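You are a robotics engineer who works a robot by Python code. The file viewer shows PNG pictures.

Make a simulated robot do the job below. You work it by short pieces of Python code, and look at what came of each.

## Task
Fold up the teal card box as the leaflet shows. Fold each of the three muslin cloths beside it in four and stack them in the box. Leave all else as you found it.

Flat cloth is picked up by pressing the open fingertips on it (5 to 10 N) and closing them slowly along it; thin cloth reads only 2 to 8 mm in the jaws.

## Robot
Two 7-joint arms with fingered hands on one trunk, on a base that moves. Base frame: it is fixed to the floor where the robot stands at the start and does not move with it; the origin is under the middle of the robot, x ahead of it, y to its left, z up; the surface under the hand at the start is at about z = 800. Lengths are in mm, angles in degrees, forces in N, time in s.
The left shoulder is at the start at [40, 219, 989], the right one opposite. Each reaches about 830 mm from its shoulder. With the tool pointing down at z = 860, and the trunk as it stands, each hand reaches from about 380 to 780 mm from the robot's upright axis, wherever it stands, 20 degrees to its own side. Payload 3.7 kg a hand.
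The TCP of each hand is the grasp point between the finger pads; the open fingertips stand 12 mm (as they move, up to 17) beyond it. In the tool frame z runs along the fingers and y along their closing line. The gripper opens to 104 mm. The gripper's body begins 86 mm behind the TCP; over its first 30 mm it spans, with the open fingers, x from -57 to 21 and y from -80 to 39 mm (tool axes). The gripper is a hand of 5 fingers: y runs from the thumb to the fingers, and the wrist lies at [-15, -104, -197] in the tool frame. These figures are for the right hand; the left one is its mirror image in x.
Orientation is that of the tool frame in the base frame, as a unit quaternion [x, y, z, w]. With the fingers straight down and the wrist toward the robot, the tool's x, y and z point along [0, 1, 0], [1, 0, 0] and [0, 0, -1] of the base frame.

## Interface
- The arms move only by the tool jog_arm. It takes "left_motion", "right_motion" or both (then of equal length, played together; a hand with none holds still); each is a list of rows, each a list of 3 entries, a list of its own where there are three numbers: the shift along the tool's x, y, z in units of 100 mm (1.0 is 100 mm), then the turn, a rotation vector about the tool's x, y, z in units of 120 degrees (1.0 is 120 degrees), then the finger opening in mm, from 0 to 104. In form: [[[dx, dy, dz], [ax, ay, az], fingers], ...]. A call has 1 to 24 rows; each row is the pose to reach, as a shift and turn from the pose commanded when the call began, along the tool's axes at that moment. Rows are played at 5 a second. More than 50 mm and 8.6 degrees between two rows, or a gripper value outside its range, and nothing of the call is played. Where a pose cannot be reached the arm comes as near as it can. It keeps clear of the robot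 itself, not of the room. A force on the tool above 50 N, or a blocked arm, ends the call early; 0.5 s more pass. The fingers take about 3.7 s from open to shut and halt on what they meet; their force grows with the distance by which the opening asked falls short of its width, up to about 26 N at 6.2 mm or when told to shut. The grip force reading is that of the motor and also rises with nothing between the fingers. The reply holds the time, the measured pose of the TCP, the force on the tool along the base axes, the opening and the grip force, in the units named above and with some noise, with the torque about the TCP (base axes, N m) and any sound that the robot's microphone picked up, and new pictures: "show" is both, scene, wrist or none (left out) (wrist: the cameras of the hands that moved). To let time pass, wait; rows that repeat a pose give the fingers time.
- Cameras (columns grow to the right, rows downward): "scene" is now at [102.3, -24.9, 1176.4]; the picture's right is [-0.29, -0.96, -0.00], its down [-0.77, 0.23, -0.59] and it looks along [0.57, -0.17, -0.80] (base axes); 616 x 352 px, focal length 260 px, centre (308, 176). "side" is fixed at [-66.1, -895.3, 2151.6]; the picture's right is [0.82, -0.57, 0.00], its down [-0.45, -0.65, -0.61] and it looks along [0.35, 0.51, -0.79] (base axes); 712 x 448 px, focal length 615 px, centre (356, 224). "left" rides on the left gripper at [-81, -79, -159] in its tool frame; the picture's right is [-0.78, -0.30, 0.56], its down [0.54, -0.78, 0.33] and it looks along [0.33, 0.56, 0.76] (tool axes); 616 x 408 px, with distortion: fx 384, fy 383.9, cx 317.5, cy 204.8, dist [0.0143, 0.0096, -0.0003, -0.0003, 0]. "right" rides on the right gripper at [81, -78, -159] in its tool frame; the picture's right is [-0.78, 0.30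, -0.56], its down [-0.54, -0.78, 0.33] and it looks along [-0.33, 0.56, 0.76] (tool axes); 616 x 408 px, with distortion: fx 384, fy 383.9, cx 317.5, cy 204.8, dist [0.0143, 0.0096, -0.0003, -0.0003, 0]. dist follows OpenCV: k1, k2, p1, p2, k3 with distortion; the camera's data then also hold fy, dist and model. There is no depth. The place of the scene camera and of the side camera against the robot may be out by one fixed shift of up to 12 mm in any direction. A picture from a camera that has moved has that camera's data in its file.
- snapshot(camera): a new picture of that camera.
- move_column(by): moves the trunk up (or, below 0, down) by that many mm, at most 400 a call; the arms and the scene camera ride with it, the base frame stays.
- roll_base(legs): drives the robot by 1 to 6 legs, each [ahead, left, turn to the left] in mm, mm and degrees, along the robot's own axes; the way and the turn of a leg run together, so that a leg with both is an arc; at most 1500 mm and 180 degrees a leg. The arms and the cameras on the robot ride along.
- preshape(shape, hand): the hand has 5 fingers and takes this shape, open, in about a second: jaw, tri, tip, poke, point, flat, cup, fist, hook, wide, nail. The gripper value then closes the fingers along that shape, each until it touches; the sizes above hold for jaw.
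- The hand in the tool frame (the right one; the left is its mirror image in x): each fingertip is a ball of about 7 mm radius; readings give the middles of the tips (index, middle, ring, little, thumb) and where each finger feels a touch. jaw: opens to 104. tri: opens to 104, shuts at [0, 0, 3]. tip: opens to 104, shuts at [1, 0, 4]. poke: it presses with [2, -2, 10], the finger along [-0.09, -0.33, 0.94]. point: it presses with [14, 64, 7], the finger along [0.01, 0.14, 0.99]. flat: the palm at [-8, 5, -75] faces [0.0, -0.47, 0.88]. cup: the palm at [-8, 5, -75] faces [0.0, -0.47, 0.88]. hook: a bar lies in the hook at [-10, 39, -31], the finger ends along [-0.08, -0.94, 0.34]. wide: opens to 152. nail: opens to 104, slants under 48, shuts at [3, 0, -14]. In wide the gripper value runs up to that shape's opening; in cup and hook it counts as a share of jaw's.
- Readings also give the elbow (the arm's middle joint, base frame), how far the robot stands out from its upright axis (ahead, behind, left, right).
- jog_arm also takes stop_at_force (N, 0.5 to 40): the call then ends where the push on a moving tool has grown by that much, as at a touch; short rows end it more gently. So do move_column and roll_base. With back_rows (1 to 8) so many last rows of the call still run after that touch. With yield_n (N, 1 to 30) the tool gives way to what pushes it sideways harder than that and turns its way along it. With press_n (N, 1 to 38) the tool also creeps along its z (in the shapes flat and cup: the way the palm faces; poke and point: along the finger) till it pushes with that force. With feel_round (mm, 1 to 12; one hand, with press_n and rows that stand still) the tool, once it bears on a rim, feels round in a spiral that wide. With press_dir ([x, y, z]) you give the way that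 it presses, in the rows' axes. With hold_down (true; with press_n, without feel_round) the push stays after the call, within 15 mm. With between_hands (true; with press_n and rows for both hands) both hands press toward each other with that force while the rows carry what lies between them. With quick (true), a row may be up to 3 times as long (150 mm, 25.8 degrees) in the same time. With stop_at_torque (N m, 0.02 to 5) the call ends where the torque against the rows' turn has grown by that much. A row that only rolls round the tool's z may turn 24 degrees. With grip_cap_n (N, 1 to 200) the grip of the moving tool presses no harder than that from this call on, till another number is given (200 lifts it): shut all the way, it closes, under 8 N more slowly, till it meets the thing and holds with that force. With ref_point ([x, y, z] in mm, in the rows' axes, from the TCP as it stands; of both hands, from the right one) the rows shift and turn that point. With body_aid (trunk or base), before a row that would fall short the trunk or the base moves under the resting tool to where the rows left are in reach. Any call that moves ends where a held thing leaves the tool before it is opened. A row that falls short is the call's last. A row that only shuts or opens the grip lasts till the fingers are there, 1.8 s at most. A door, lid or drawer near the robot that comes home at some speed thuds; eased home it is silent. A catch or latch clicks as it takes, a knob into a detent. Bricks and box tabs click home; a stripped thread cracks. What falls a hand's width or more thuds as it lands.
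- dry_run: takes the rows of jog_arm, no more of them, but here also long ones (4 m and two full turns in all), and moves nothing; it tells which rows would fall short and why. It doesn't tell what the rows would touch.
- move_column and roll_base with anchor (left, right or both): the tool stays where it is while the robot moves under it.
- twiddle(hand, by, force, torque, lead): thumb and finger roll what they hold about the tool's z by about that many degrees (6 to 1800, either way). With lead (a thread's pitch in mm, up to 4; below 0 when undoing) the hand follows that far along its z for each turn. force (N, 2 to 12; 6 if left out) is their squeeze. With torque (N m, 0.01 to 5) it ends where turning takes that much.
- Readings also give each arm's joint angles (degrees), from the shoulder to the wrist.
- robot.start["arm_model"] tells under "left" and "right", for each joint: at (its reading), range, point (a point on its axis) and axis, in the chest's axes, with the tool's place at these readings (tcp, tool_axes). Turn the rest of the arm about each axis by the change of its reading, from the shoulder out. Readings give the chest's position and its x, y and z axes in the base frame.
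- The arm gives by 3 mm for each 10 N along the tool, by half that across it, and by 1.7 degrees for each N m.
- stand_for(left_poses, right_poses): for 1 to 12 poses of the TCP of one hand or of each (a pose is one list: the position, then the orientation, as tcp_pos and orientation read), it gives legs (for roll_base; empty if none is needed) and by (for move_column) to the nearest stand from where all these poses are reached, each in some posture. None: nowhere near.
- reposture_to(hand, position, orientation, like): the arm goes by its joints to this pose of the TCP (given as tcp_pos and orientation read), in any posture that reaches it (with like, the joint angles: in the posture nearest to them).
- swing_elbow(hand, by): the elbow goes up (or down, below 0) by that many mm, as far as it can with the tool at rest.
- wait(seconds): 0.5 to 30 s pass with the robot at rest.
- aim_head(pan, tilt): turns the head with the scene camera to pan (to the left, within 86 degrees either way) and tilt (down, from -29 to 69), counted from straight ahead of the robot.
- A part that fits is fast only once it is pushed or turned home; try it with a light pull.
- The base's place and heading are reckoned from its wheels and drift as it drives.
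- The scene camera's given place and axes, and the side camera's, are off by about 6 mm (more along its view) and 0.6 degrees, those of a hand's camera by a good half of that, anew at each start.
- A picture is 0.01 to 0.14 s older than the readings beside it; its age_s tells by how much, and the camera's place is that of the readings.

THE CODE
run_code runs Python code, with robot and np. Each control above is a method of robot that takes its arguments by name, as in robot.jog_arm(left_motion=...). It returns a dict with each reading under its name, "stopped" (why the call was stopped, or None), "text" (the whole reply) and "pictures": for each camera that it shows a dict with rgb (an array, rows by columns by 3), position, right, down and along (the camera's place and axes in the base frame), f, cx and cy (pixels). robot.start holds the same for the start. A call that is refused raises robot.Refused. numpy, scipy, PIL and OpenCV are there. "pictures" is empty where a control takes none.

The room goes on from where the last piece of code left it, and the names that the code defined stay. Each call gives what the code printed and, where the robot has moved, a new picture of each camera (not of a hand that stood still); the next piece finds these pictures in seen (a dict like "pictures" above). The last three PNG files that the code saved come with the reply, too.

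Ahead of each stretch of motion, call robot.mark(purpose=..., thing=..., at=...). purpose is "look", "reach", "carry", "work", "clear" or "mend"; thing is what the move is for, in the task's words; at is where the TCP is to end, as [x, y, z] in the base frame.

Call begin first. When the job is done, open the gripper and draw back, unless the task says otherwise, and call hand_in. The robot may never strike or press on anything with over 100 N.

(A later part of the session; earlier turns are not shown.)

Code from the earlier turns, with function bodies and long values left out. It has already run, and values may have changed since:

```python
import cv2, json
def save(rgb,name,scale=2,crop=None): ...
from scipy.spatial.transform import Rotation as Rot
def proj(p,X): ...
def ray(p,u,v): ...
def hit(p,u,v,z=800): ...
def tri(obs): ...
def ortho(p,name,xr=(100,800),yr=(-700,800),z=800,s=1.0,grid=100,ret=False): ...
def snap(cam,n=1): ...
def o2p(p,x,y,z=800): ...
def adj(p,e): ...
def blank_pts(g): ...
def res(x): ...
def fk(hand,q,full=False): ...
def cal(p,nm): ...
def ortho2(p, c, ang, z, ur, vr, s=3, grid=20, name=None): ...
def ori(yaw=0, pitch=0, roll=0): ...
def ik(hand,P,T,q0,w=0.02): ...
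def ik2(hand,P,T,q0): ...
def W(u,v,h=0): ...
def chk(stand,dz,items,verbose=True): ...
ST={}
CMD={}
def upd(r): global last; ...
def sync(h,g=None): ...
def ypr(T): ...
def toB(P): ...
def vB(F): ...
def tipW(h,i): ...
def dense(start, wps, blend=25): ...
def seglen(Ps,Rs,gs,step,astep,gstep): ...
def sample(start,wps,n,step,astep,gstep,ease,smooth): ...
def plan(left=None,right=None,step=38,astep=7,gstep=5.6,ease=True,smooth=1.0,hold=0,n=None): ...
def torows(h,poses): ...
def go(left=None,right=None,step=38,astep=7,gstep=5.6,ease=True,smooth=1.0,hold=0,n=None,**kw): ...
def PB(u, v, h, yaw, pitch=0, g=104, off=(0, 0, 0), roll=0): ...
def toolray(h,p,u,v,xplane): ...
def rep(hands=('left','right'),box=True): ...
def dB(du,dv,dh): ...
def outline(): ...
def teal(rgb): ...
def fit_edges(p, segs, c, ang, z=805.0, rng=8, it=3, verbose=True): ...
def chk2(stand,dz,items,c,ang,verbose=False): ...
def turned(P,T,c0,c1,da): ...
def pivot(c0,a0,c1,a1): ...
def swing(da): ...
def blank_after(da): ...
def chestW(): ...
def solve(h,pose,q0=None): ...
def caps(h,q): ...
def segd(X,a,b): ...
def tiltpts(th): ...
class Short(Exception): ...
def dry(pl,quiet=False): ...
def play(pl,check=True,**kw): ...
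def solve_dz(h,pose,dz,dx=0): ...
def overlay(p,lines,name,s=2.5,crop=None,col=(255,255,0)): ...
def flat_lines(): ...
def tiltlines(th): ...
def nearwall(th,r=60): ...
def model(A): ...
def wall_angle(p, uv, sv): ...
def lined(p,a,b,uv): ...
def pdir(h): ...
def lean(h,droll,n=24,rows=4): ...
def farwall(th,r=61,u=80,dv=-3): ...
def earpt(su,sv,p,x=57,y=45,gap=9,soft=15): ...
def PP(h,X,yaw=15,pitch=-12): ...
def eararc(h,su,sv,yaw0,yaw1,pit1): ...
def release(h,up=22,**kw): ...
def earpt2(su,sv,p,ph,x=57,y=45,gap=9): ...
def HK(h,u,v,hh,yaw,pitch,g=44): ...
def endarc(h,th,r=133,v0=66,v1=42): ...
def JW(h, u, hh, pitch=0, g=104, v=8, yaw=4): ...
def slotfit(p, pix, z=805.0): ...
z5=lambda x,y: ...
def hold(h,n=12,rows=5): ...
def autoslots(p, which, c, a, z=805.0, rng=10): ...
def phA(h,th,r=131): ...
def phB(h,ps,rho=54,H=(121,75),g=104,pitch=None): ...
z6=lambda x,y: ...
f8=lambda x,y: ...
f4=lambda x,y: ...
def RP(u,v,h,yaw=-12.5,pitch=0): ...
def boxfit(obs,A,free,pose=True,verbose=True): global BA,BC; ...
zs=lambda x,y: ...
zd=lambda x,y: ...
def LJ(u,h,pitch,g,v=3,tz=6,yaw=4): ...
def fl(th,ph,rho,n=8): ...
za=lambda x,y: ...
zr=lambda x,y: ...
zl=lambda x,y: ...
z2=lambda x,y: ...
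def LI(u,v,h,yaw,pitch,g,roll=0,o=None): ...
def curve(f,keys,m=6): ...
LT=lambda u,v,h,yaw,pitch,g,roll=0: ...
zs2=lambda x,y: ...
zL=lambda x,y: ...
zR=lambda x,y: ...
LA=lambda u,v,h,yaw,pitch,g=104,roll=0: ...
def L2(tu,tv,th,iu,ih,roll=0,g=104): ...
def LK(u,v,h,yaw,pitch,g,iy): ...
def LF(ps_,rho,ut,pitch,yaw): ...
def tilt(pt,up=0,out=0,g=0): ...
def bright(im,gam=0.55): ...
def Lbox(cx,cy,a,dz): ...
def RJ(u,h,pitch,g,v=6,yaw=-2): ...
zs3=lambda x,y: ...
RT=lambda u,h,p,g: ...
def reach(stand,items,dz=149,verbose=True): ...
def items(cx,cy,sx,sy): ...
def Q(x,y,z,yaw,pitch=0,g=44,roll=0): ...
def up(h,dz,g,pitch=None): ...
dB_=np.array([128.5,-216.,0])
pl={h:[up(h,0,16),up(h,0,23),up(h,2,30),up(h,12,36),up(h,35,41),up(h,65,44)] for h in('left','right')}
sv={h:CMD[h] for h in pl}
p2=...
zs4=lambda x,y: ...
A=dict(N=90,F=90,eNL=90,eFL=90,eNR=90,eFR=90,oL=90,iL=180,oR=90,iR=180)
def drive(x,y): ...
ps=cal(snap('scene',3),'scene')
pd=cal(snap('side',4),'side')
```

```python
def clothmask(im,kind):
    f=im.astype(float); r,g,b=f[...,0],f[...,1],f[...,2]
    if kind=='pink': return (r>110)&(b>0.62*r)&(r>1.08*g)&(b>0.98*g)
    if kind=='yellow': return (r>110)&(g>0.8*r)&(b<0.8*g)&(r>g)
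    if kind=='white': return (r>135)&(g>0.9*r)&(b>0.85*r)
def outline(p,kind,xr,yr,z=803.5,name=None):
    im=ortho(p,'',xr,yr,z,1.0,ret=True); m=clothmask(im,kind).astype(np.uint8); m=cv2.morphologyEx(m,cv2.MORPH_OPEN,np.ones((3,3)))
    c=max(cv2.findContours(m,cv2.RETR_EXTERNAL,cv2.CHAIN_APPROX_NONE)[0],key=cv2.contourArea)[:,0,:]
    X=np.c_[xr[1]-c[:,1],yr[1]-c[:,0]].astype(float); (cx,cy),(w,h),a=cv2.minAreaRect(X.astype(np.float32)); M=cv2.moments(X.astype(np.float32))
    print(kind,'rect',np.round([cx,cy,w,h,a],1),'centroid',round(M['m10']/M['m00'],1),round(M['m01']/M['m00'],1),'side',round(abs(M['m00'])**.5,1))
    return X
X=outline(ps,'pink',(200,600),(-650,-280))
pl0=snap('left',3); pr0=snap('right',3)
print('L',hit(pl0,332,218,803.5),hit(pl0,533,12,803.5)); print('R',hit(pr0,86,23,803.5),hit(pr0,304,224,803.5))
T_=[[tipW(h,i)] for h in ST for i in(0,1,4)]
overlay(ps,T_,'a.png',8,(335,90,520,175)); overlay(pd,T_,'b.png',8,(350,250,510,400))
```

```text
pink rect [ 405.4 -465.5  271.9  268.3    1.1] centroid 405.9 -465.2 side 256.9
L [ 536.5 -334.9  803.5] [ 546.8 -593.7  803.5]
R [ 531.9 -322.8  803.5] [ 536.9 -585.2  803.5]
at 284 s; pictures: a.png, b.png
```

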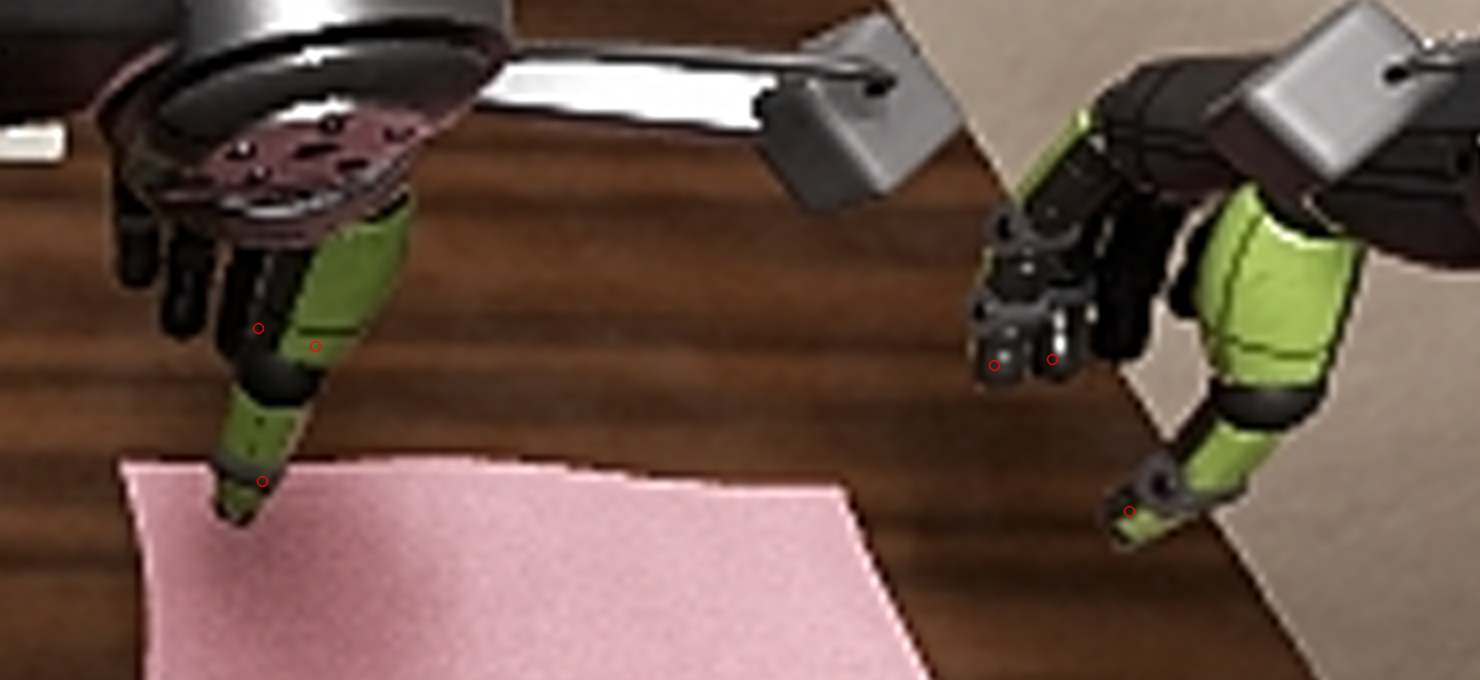

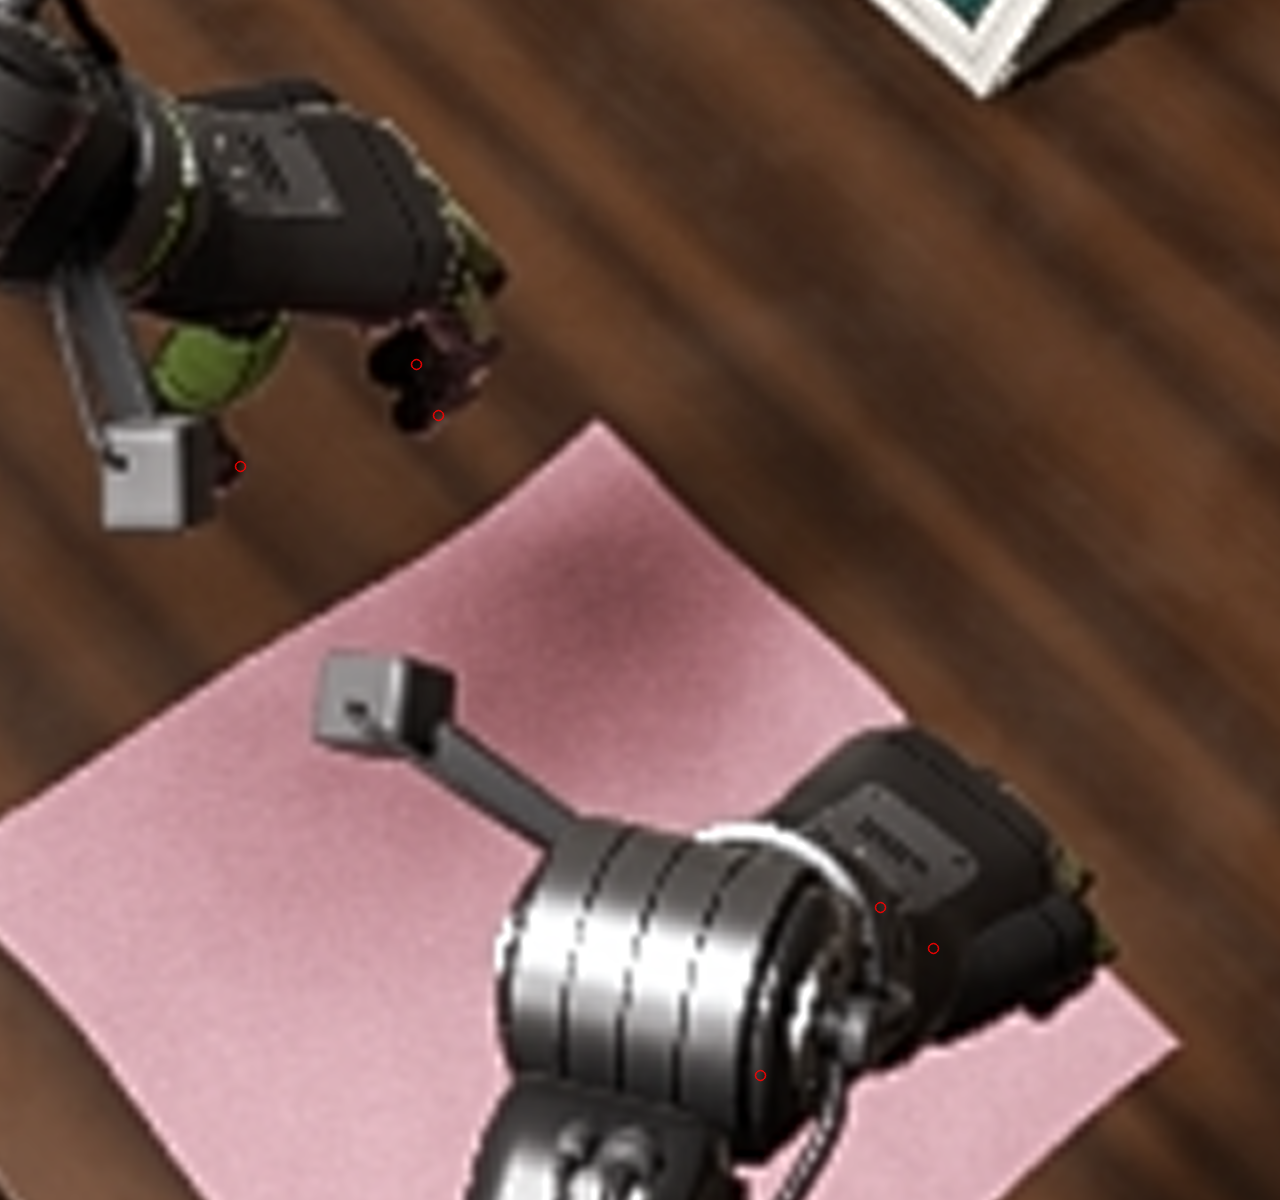

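```python
HO={'left':np.array([-6,6,0.]),'right':np.array([-1,-1.5,0.])}
def QT(h,x,y,z,yaw,pitch=0,g=44,roll=0): return (np.array([x,y,z],float)-HO[h],ori(yaw,pitch,roll),g)
def still(hs,n,gs=None):
    return {h+'_motion':[[[0,0,0],[0,0,0],float(CMD[h][2] if gs is None else gs[i])] for i in range(n)] for h in hs}
robot.mark(purpose='reach',thing='pink muslin cloth',at=[409.5,-366,815])
go(left=[QT('left',403.5,-360,860,-10,1.5),QT('left',403.5,-360,820,-10,1.5)],right=[QT('right',408,-574,860,10,1.5),QT('right',408,-574,820,10,1.5)],step=34,smooth=.5); rep(box=False)
upd(robot.jog_arm(**still(('left','right'),6),press_n=7)); rep(box=False)
for h in ST: print(ST[h]['tips'][[0,1,4]])
```

```text
t 286.2 | stopped:  | 
 L P[ 409.9 -364.1  821.1] ypr[-10.    1.5   0.1] g43.4 gf0.1 F[0.1 0.  0.1]
 R P[ 409.6 -571.6  821.2] ypr[9.9 1.2 0.1] g43.4 gf0.1 F[ 0.2 -0.7 -0.2]
t 287.9 | stopped:  | left_mean force: [-0.06, 0.25, 4.08] / left_touch: [-, -, -, -, [-3.1, -33.8, 12.3]] / right_mean force: [-0.13, -0.79, 3.97] / right_touch: [-, -, -, -, [3.8, -33.7, 11.6]]
 L P[ 410.2 -364.4  813.5] ypr[-10.    1.4   0. ] g44.4 gf0.1 F[0.  1.  5.9]
 R P[ 410.3 -571.3  814.2] ypr[9.8 1.1 0.1] g44.4 gf0.0 F[-0.6 -1.3  7. ]
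[[ -5.7  28.2   4.5]
 [ 10.9  29.1   3. ]
 [  0.7 -29.6   2.6]]
[[  6.1  29.    4.2]
 [-11.   29.2   4.3]
 [ -1.3 -29.6   3.7]]
at 288 s; pictures: scene, right, left, side
```

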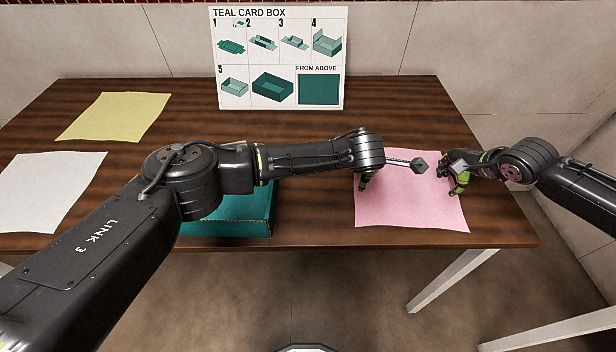

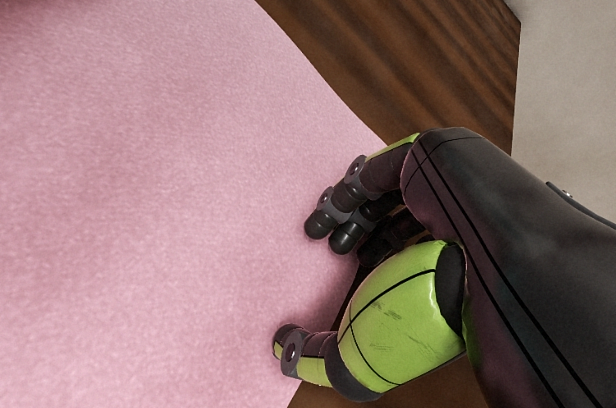

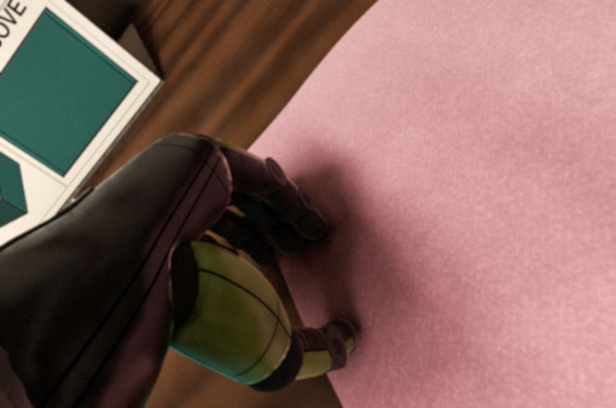

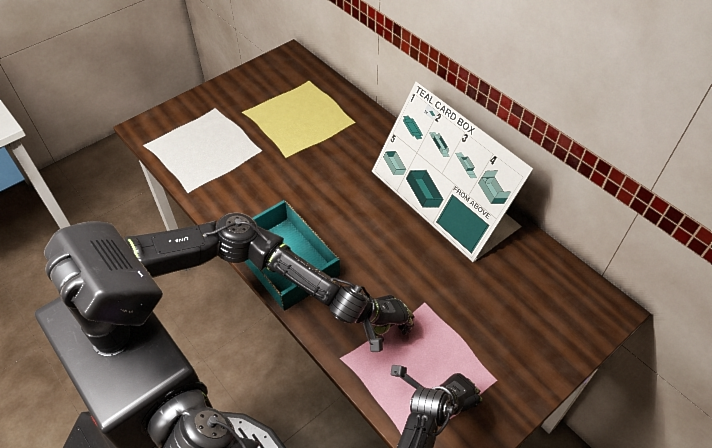

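```python
def rowsP(dp,gs):
    # pitch change dp (deg, + raises the fingers) spread on the first row
    R=Rot.from_matrix(ori(0,0).T@ori(0,dp)).as_rotvec(); return [[[0,0,0],[float(x) for x in np.degrees(R)/120],float(g)] for g in gs]
upd(robot.jog_arm(left_motion=rowsP(-2.3,[44]*3),right_motion=rowsP(-2.1,[44]*3),press_n=8)); rep(box=False)
gs=list(np.linspace(40,0,11))+[0,0]
upd(robot.jog_arm(left_motion=rowsP(0,gs),right_motion=rowsP(0,gs),press_n=8)); rep(box=False)
for h in ST: print(ST[h]['tips'][[0,1,4]])
```

```text
t 289.0 | stopped:  | left_mean force: [0.03, 1.56, 8.09] / left_touch: [[-8.7, 30.0, 11.7], -, -, -, -] / right_mean force: [0.03, -1.3, 7.0] / right_touch: [[9.7, 30.0, 11.6], -, -, -, -]
 L P[ 410.6 -365.1  813.7] ypr[-10.   -0.2  -0. ] g41.8 gf0.0 F[-0.6  1.7  8.2]
 R P[ 410.8 -570.8  813.7] ypr[10.  -0.1 -0.1] g44.0 gf0.0 F[-0.1 -1.2  6.8]
t 290.2 | stopped: stopped in row 2 (right hand): the held thing left the tool; the commanded pose is now the | left_mean force: [1.71, -0.1, 7.22] / right_mean force: [1.91, -0.01, 6.52] / right_touch: [[9.2, 27.9, 11.5], -, -, -, -]
 L P[ 411.3 -366.3  812.2] ypr[-10.1  -0.2  -0.1] g22.3 gf11.9 F[0.  0.  0.3]
 R P[ 412.6 -570.3  813.8] ypr[10.1  0.2  0.1] g35.5 gf0.1 F[ 0.  -0.4  4.5]
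[[-6.1 13.9  2.2]
 [11.2 18.   1.8]
 [-0.7 -5.4 -1.4]]
[[  6.   26.    3.9]
 [-10.2  26.2   4. ]
 [ -0.3 -25.1   3.7]]
at 290 s; pictures: scene, right, left, side
```

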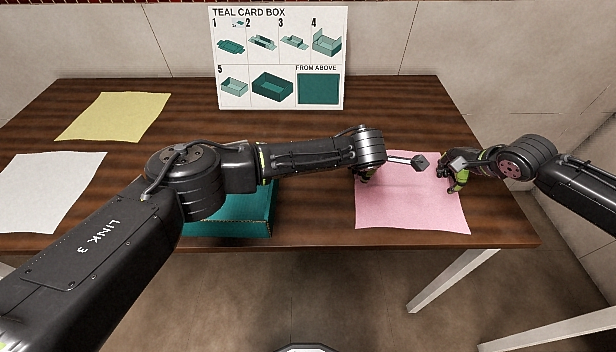

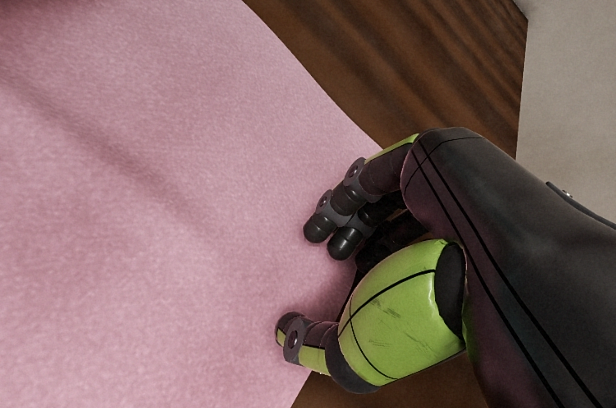

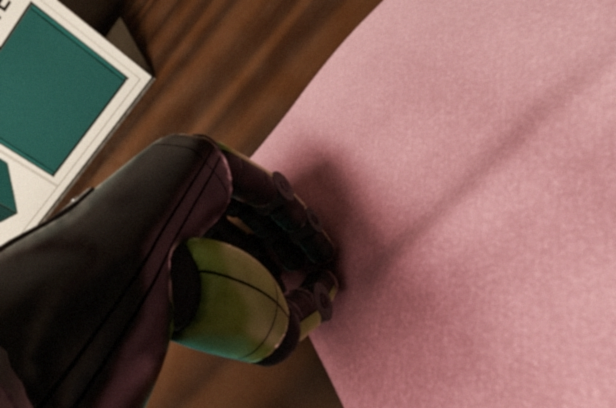

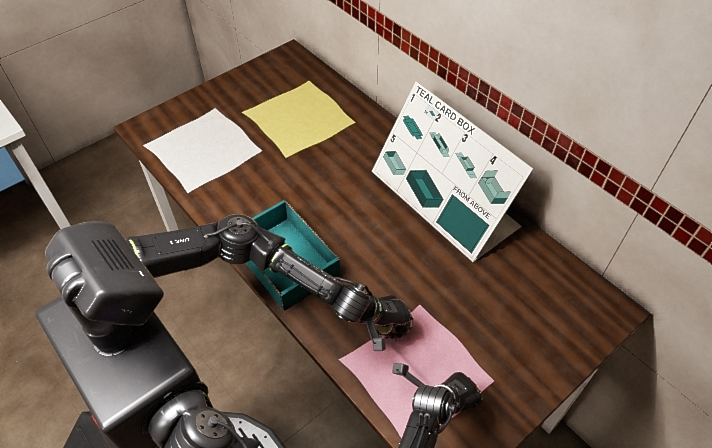

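```python
print(last['text'][:1500])
pl0=snap('left',4); pr0=snap('right',4); ps=cal(snap('scene',3),'scene')
save(bright(pl0['rgb'],.7),'a.png',4,(180,140,460,380)); save(bright(pr0['rgb'],.8),'b.png',4,(170,140,450,408)); save(ps['rgb'],'c.png',7,(335,130,500,245))
```

```text
t: 290.2
left_tcp_pos: [411.3, -366.3, 812.2]
left_orientation: [0.767, 0.642, -0.002, -0.001]
left_force: [0.0, 0.0, 0.3]
left_mean force: [1.71, -0.1, 7.22]
left_torque: [-0.01, 0.01, 0.01]
left_grip_width: 22.3
left_gripper_force: 11.9
left_shape: jaw
left_fingertips: [[-6.1, 13.9, 2.2], [11.2, 18.0, 1.8], [26.9, 16.3, -0.1], [41.9, 19.1, -13.5], [-0.7, -5.4, -1.4]]
left_joint angles: [75.1, -7.9, -93.4, 62.5, 43.6, -63.9, 66.9]
left_elbow: [176.9, -73.2, 1055.9]
right_tcp_pos: [412.6, -570.3, 813.8]
right_orientation: [0.642, 0.767, 0.002, 0.0]
right_force: [0.0, -0.4, 4.5]
right_mean force: [1.91, -0.01, 6.52]
right_torque: [0.04, 0.03, 0.03]
right_grip_width: 35.5
right_gripper_force: 0.1
right_shape: jaw
right_fingertips: [[6.0, 26.0, 3.9], [-10.2, 26.2, 4.0], [-26.2, 25.8, -0.5], [-42.2, 26.6, -12.0], [-0.3, -25.1, 3.7]]
right_touch: [[9.2, 27.9, 11.5], -, -, -, -]
right_joint angles: [50.8, 65.7, -62.0, 96.4, 56.0, -49.7, 30.3]
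right_elbow: [55.2, -743.9, 1052.1]
left joints allow a turn about the tool's z of: [80.0, -30.0]
right joints allow a turn about the tool's z of: [170.0, -110.0]
trunk travel left (down, up): [-374.0, 97.0]
robot x, y, heading: [-149.1, -258.8, 5.0]
stands out: [610.0, 360.0, 280.0, 570.0]
chest position: [-145.9, -261.3, 1136.7]
chest axes: [[0.996, 0.0894, -0.0019], [-0.0894, 0.996, 0.0022], [0.0021, -0.002, 1.0]]
head pan, tilt: [0.0, 50.0]
stopped in row 2 (right hand): the held thing left the tool; the commanded pose is now the measured
at 291 s; pictures: a.png, b.png, c.png
```

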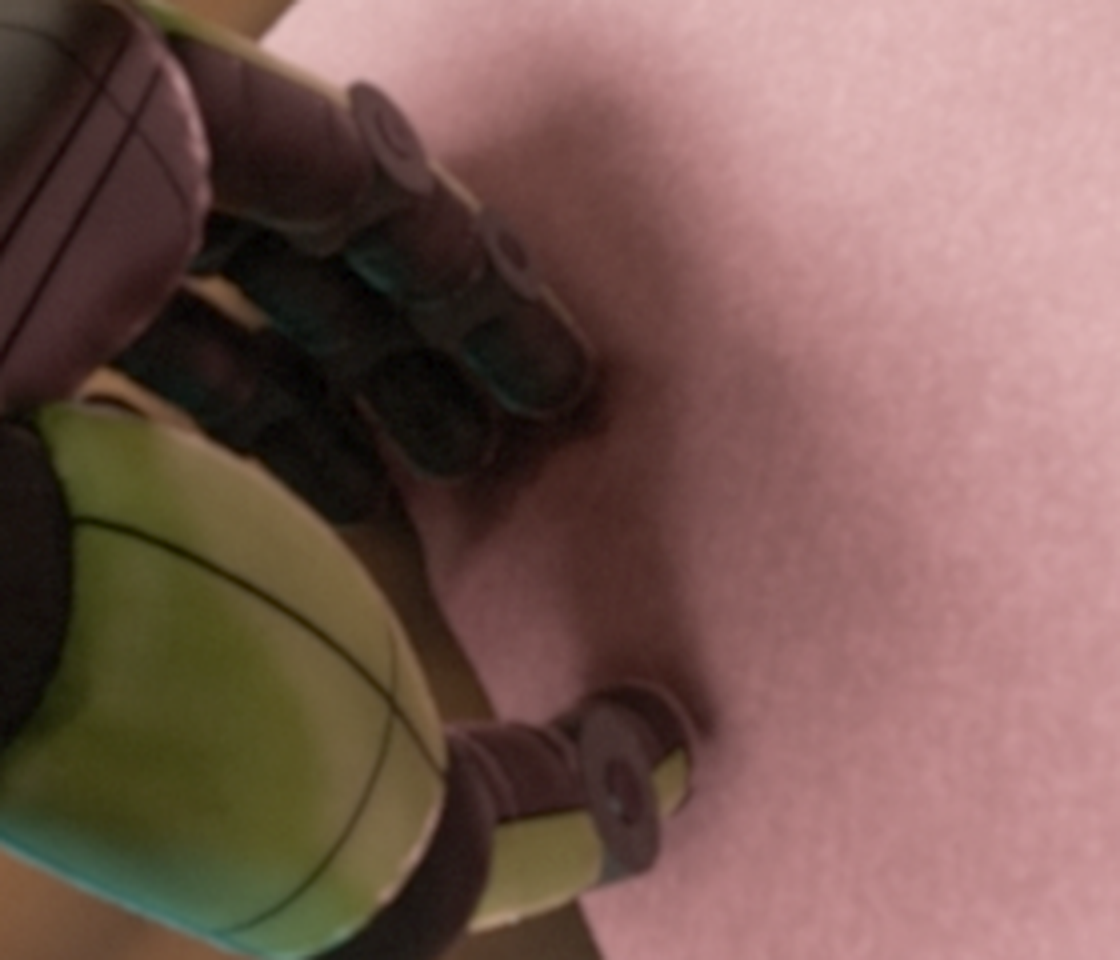

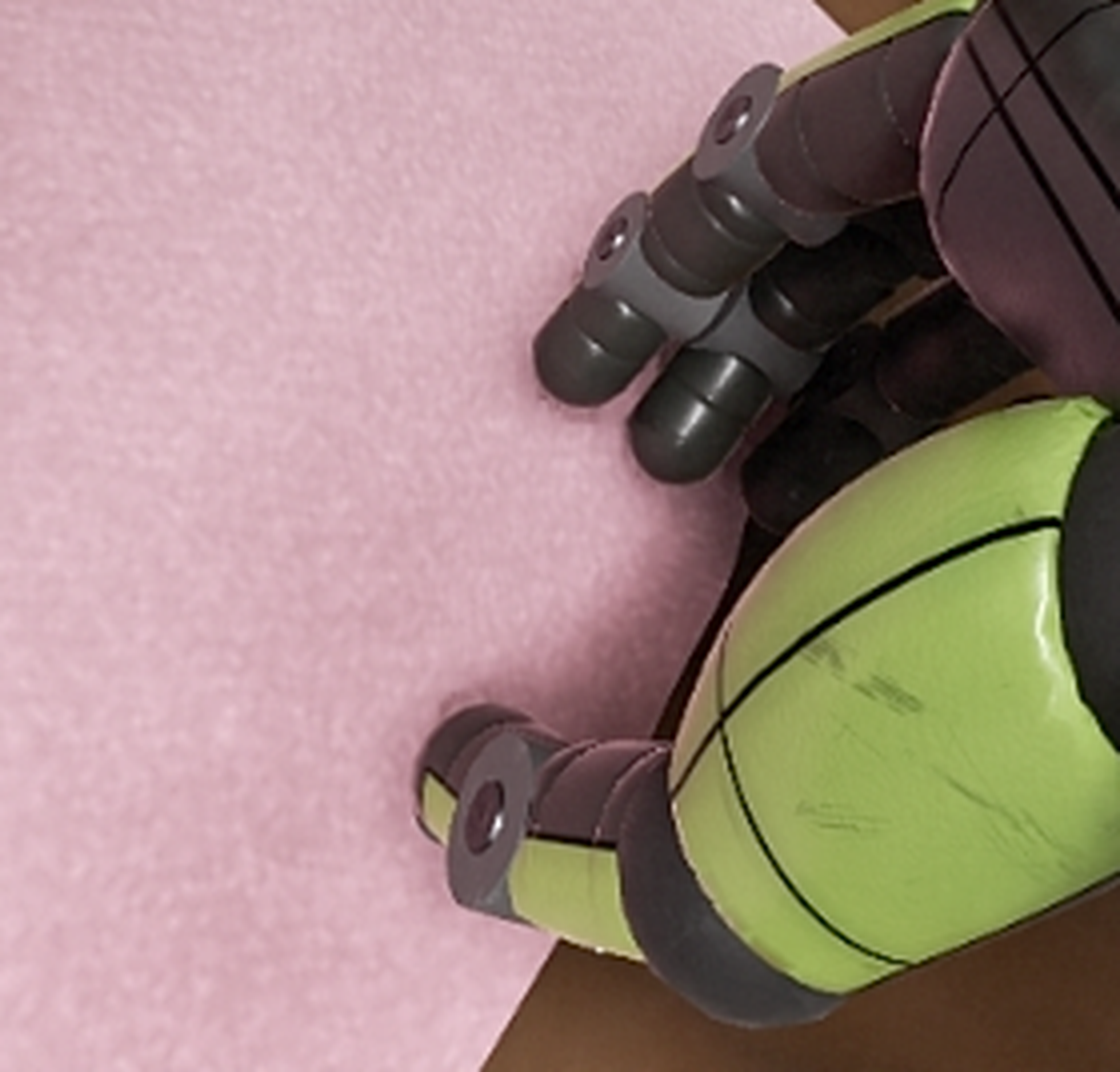

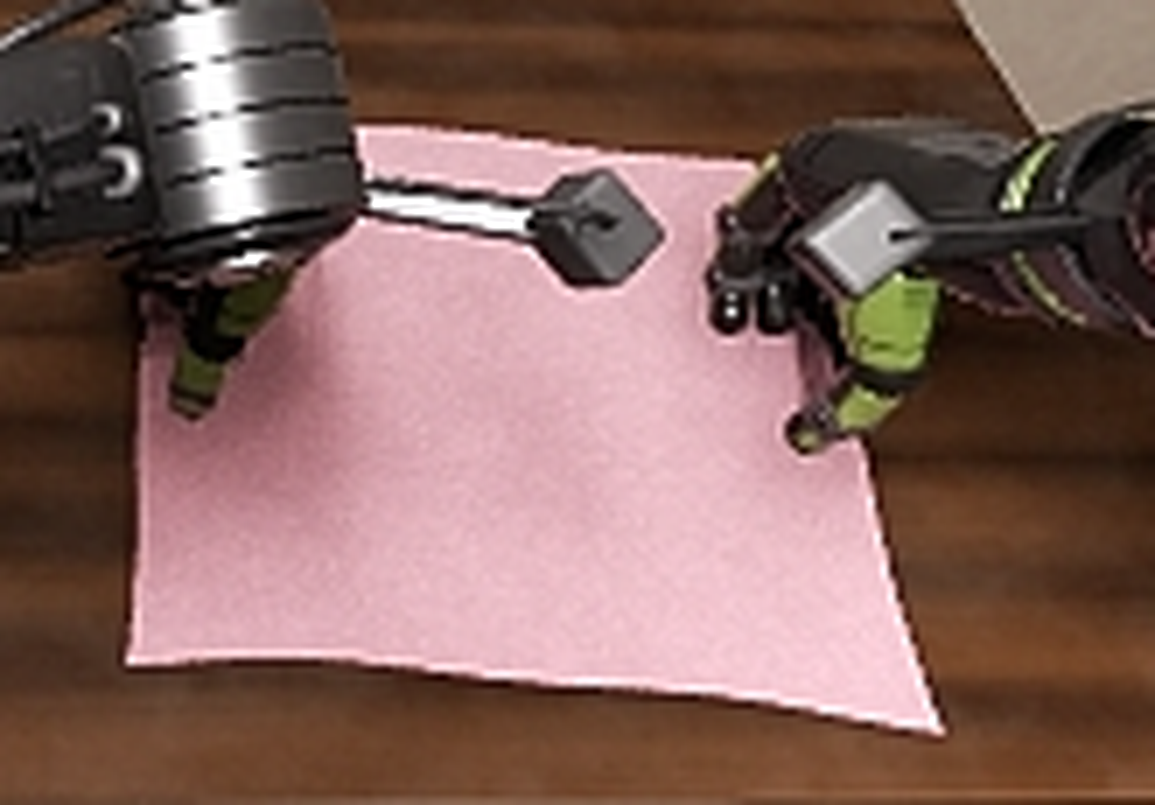

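```python
pd=cal(snap('side',4),'side')
ortho(ps,'a.png',(230,580),(-650,-280),803.5,2.5,50); ortho(pd,'b.png',(230,580),(-650,-280),803.5,2.5,50)
print('L',hit(pl0,382,0,803.5))
```

```text
L [ 540.5 -492.1  803.5]
at 291 s; pictures: a.png, b.png
```

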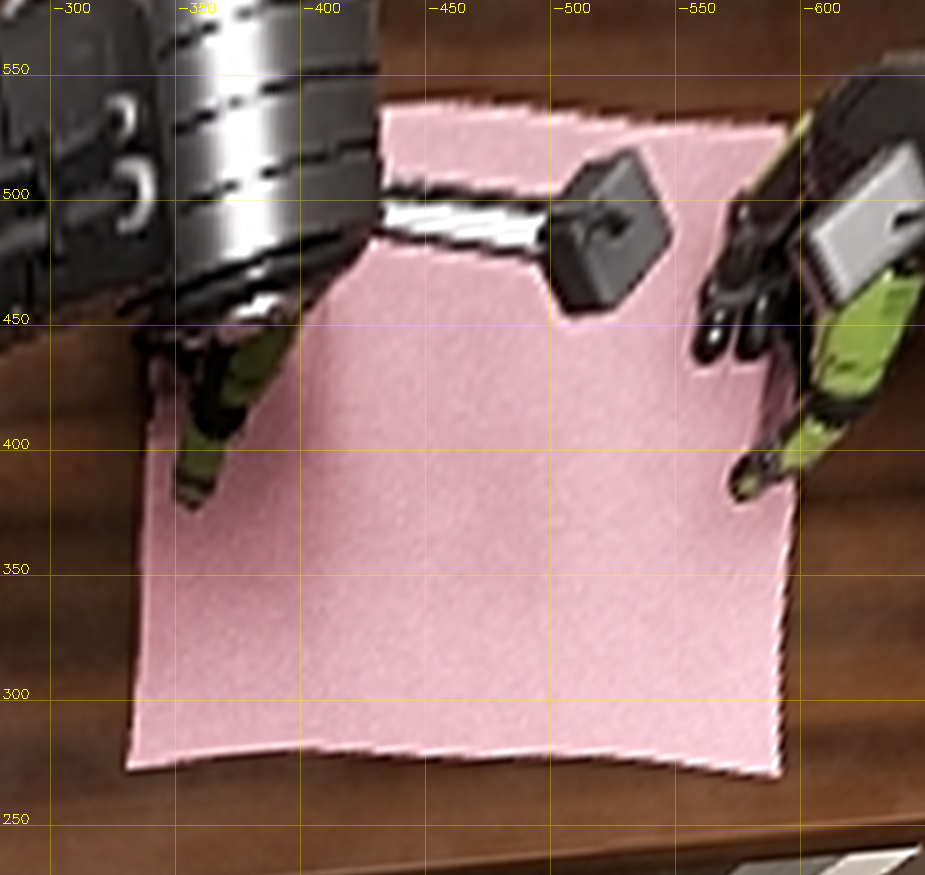

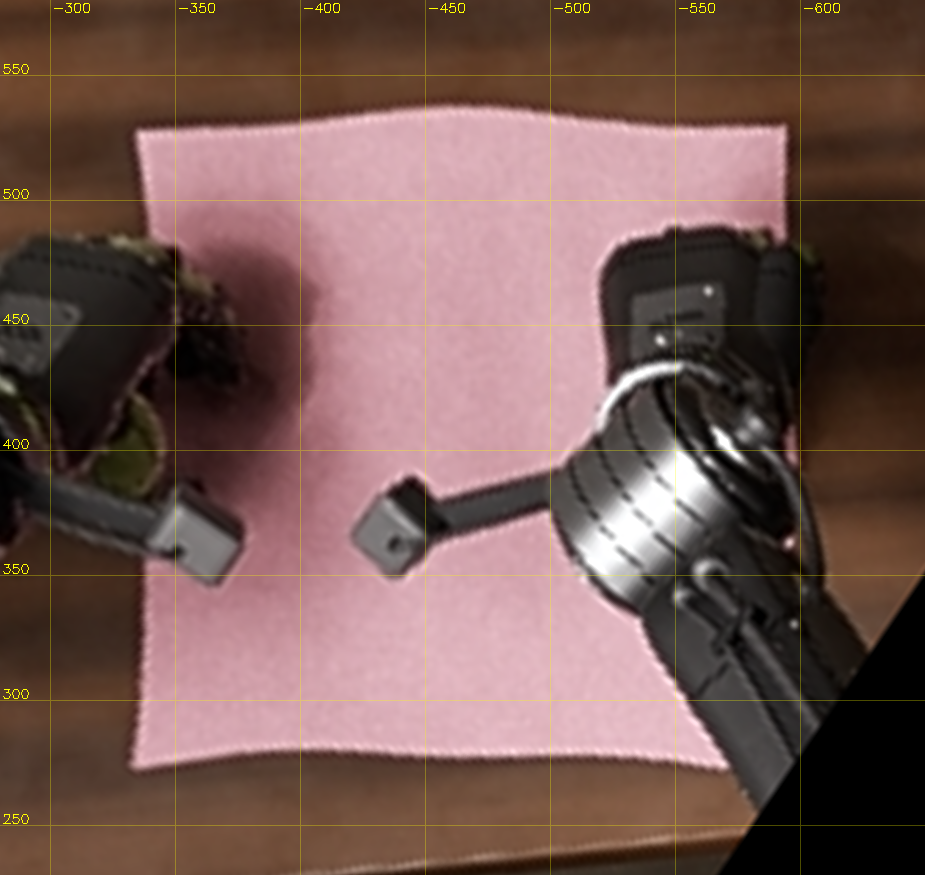

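```python
for h in ST: sync(h,36.4)
robot.mark(purpose='mend',thing='pink muslin cloth',at=[403.5,-570,814])
L1=QT('left',402.5,-361,818,-10,0.6,40); R1=QT('right',402,-572,819,10,0.6,40)
pl={'left':[(CMD['left'][0]+[0,0,5],L1[1],38),L1],'right':[(CMD['right'][0]+[0,0,5],R1[1],38),R1]}
play(pl)
robot.mark(purpose='reach',thing='pink muslin cloth',at=[403.5,-570,814])
upd(robot.jog_arm(**still(('left','right'),6),press_n=9)); rep(box=False)
```

```text
t 293.4 | stopped:  | left_mean force: [-0.1, 0.52, 5.98] / left_touch: [-, -, -, -, [-3.2, -32.4, 12.0]] / right_mean force: [-0.18, -0.33, 6.45]
 L P[ 409.3 -367.6  813.2] ypr[-10.1   0.4   0.1] g40.0 gf0.1 F[ 0.   0.9 10.4]
 R P[ 402.7 -570.   814. ] ypr[10.   0.7  0.3] g40.6 gf0.1 F[-1.1  0.2  9.3]
at 293 s; pictures: scene, right, left, side
```

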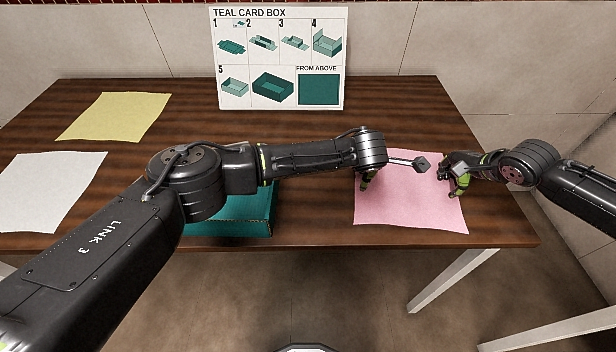

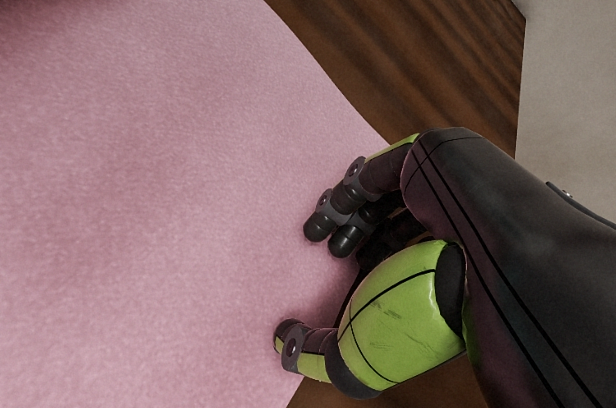

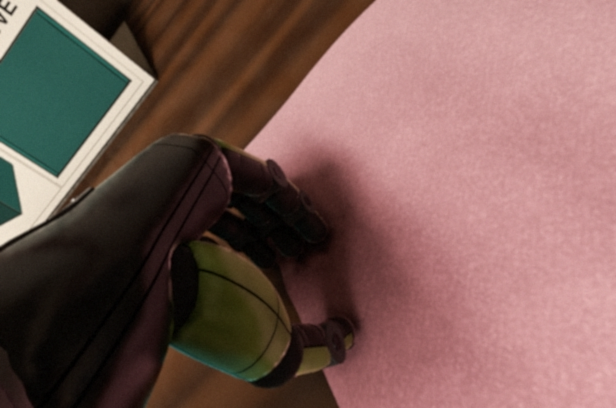

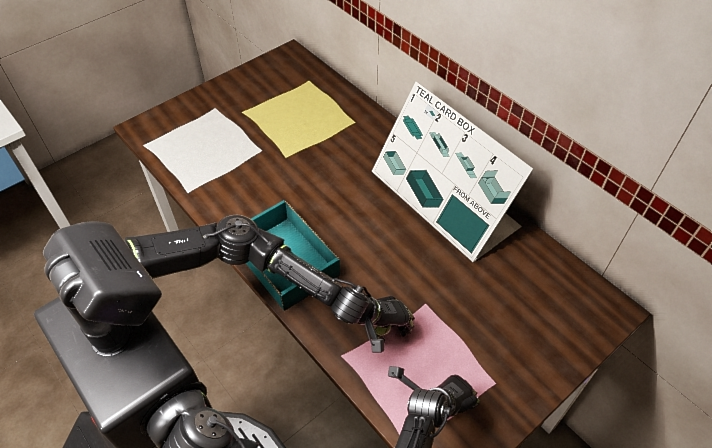

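```python
robot.mark(purpose='work',thing='pink muslin cloth (pinch it up)',at=[403.5,-570,814])
upd(robot.jog_arm(**still(('left','right'),4,[0]*4),press_n=8)); rep(box=False)
for h in ST: print(ST[h]['tips'][[0,1,4]])
pl0=snap('left',3); pr0=snap('right',3); ps=cal(snap('scene',3),'scene'); pd=cal(snap('side',3),'side')
save(np.hstack([bright(pl0['rgb'],.7)[140:400,180:460],bright(pr0['rgb'],.8)[140:400,170:450]]),'a.png',2.6)
ortho(ps,'b.png',(230,580),(-650,-280),803.5,2.5,50); ortho(pd,'c.png',(230,580),(-650,-280),803.5,2.5,50)
```

```text
t 296.2 | stopped:  | left_mean force: [-1.31, 0.36, 7.21] / left_touch: [-, -, -, -, [-2.6, -15.4, 12.7]] / right_mean force: [-0.77, 0.02, 7.9] / right_touch: [-, [-9.1, 1.3, 12.8], -, -, -]
 L P[ 408.7 -367.1  814.1] ypr[-10.2   0.8   0.1] g0.0 gf26.2 F[-0.4  0.5  8.9]
 R P[ 402.7 -569.8  814.5] ypr[10.   0.8 -0.2] g0.0 gf25.8 F[-0.7 -0.1  7.7]
[[ -7.1   2.9   4.7]
 [  9.8   0.8   5.9]
 [  0.  -11.1   4.1]]
[[  6.2   3.1   4.4]
 [-13.    2.5   5.2]
 [ -1.7 -10.5   2.8]]
at 296 s; pictures: scene, right, left, side, a.png, b.png, c.png
```

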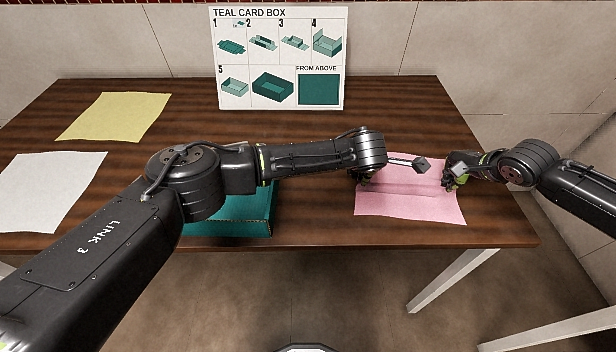

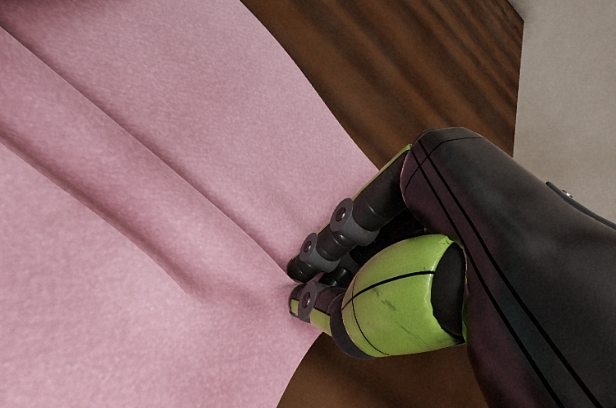

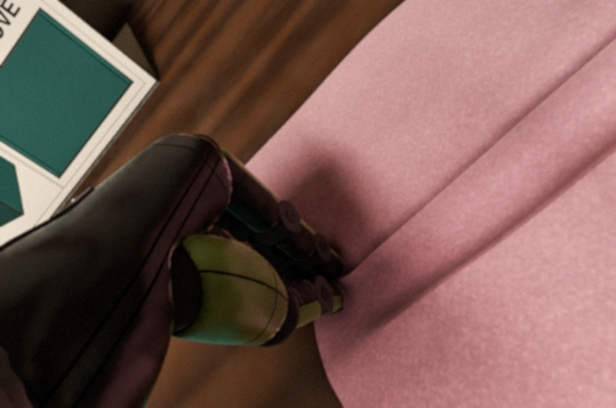

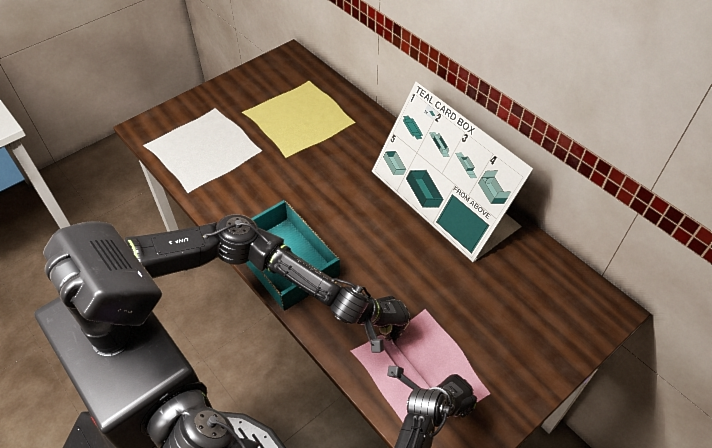

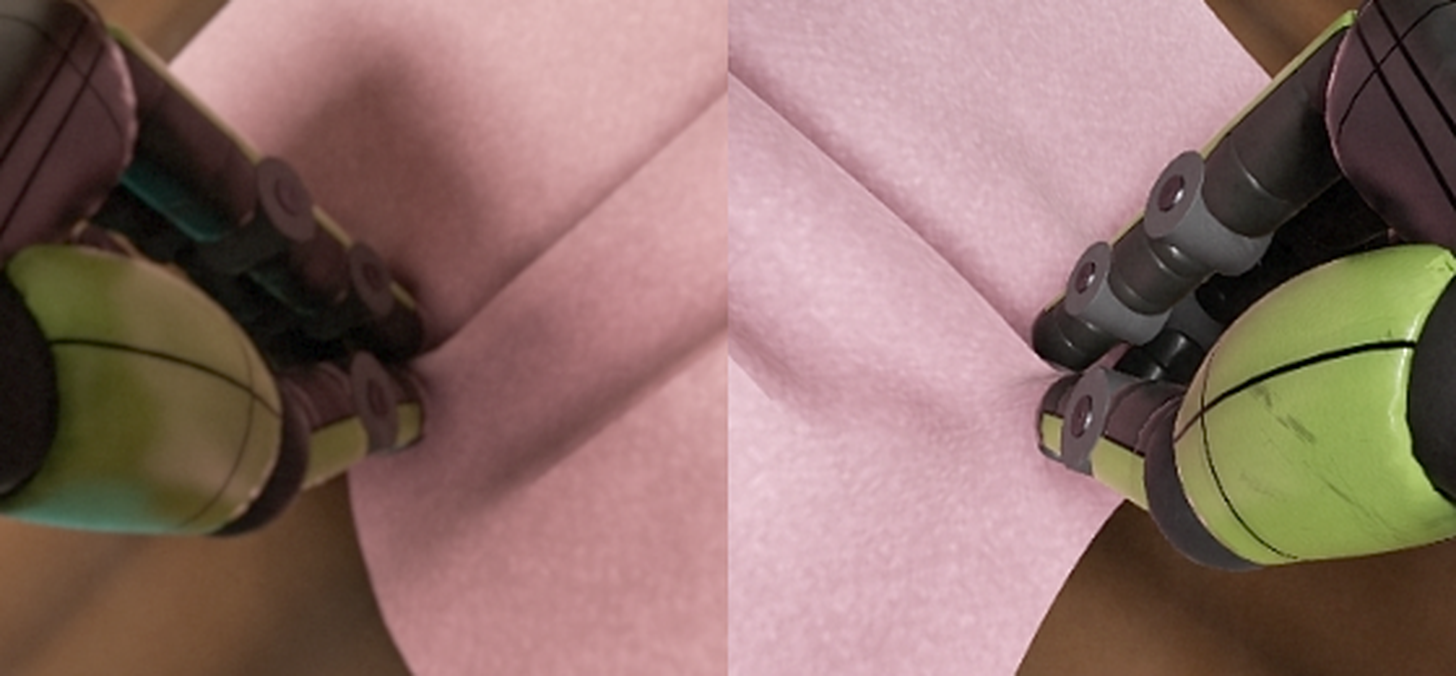

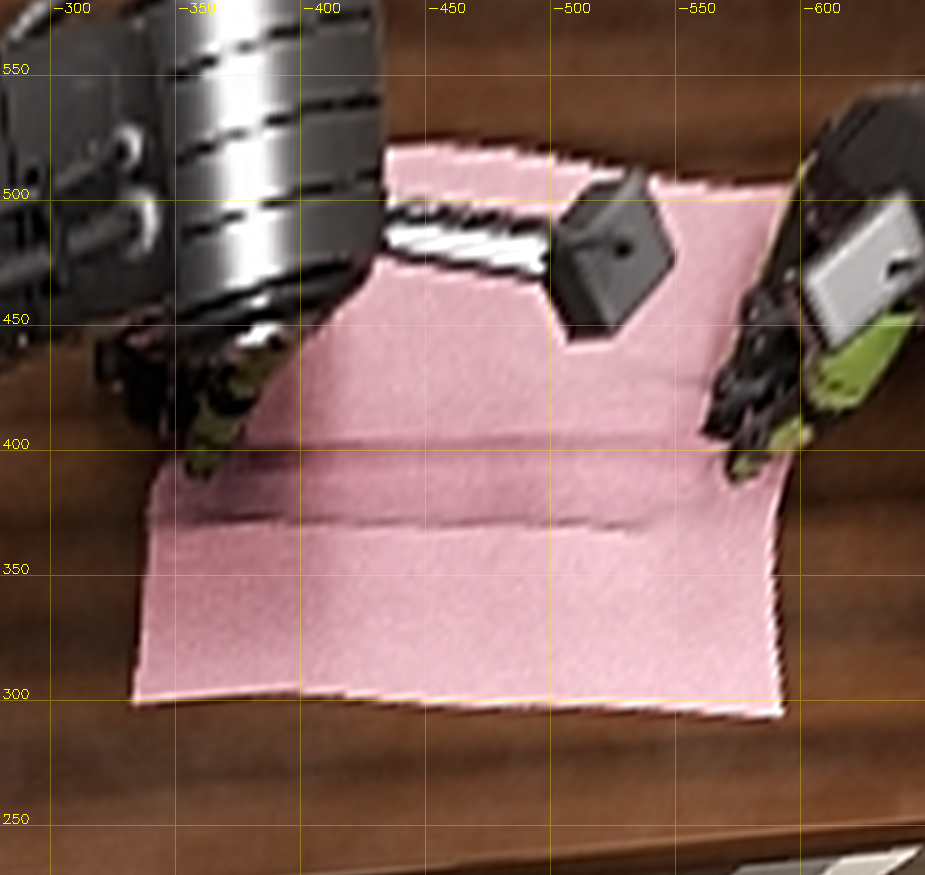

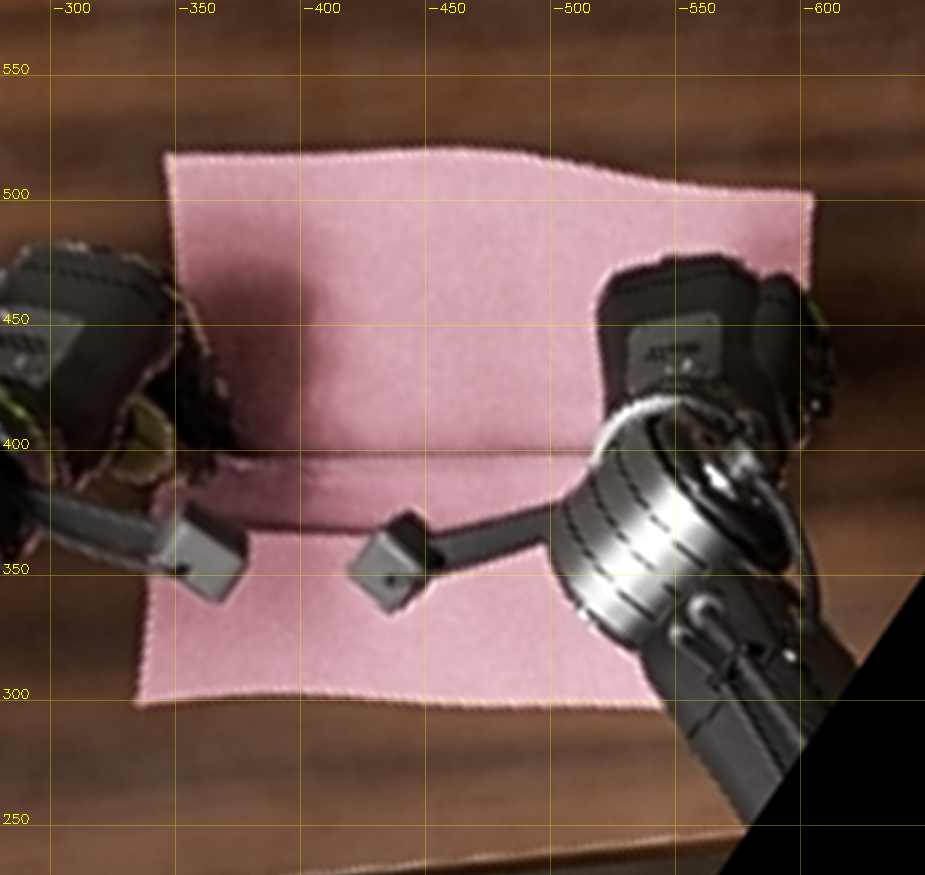

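```python
for h in ST: sync(h,0)
robot.mark(purpose='work',thing='pink muslin cloth (first fold)',at=[403,-570,860])
try:
    play({h:[(CMD[h][0]+[0,0,dz],CMD[h][1],0) for dz in(8,18,30,42,50)] for h in ST})
except Short as e: print(e)
rep(box=False)
for h in ST: print(ST[h]['tips'][[0,1,4]])
```

```text
!! left off by 5.0 [ 0.2 -0.1 -5. ]
!! right off by 5.4 [ 0.3 -0.7 -5.3]
t 298.3 | stopped:  | 
 L P[ 408.9 -367.2  859.1] ypr[-10.1   0.5   0.2] g0.0 gf26.5 F[ 0.1 -1.   0. ]
 R P[ 403.  -570.5  859.2] ypr[10.1  0.5 -0.3] g0.0 gf25.9 F[ 0.3  0.7 -0.1]
[[ -7.1   2.9   4.7]
 [  9.4   1.9   4.4]
 [  0.  -11.1   4.1]]
[[  6.1   2.2   3.8]
 [-13.    2.5   5.2]
 [ -2.6  -8.5   3.5]]
at 298 s; pictures: scene, right, left, side
```

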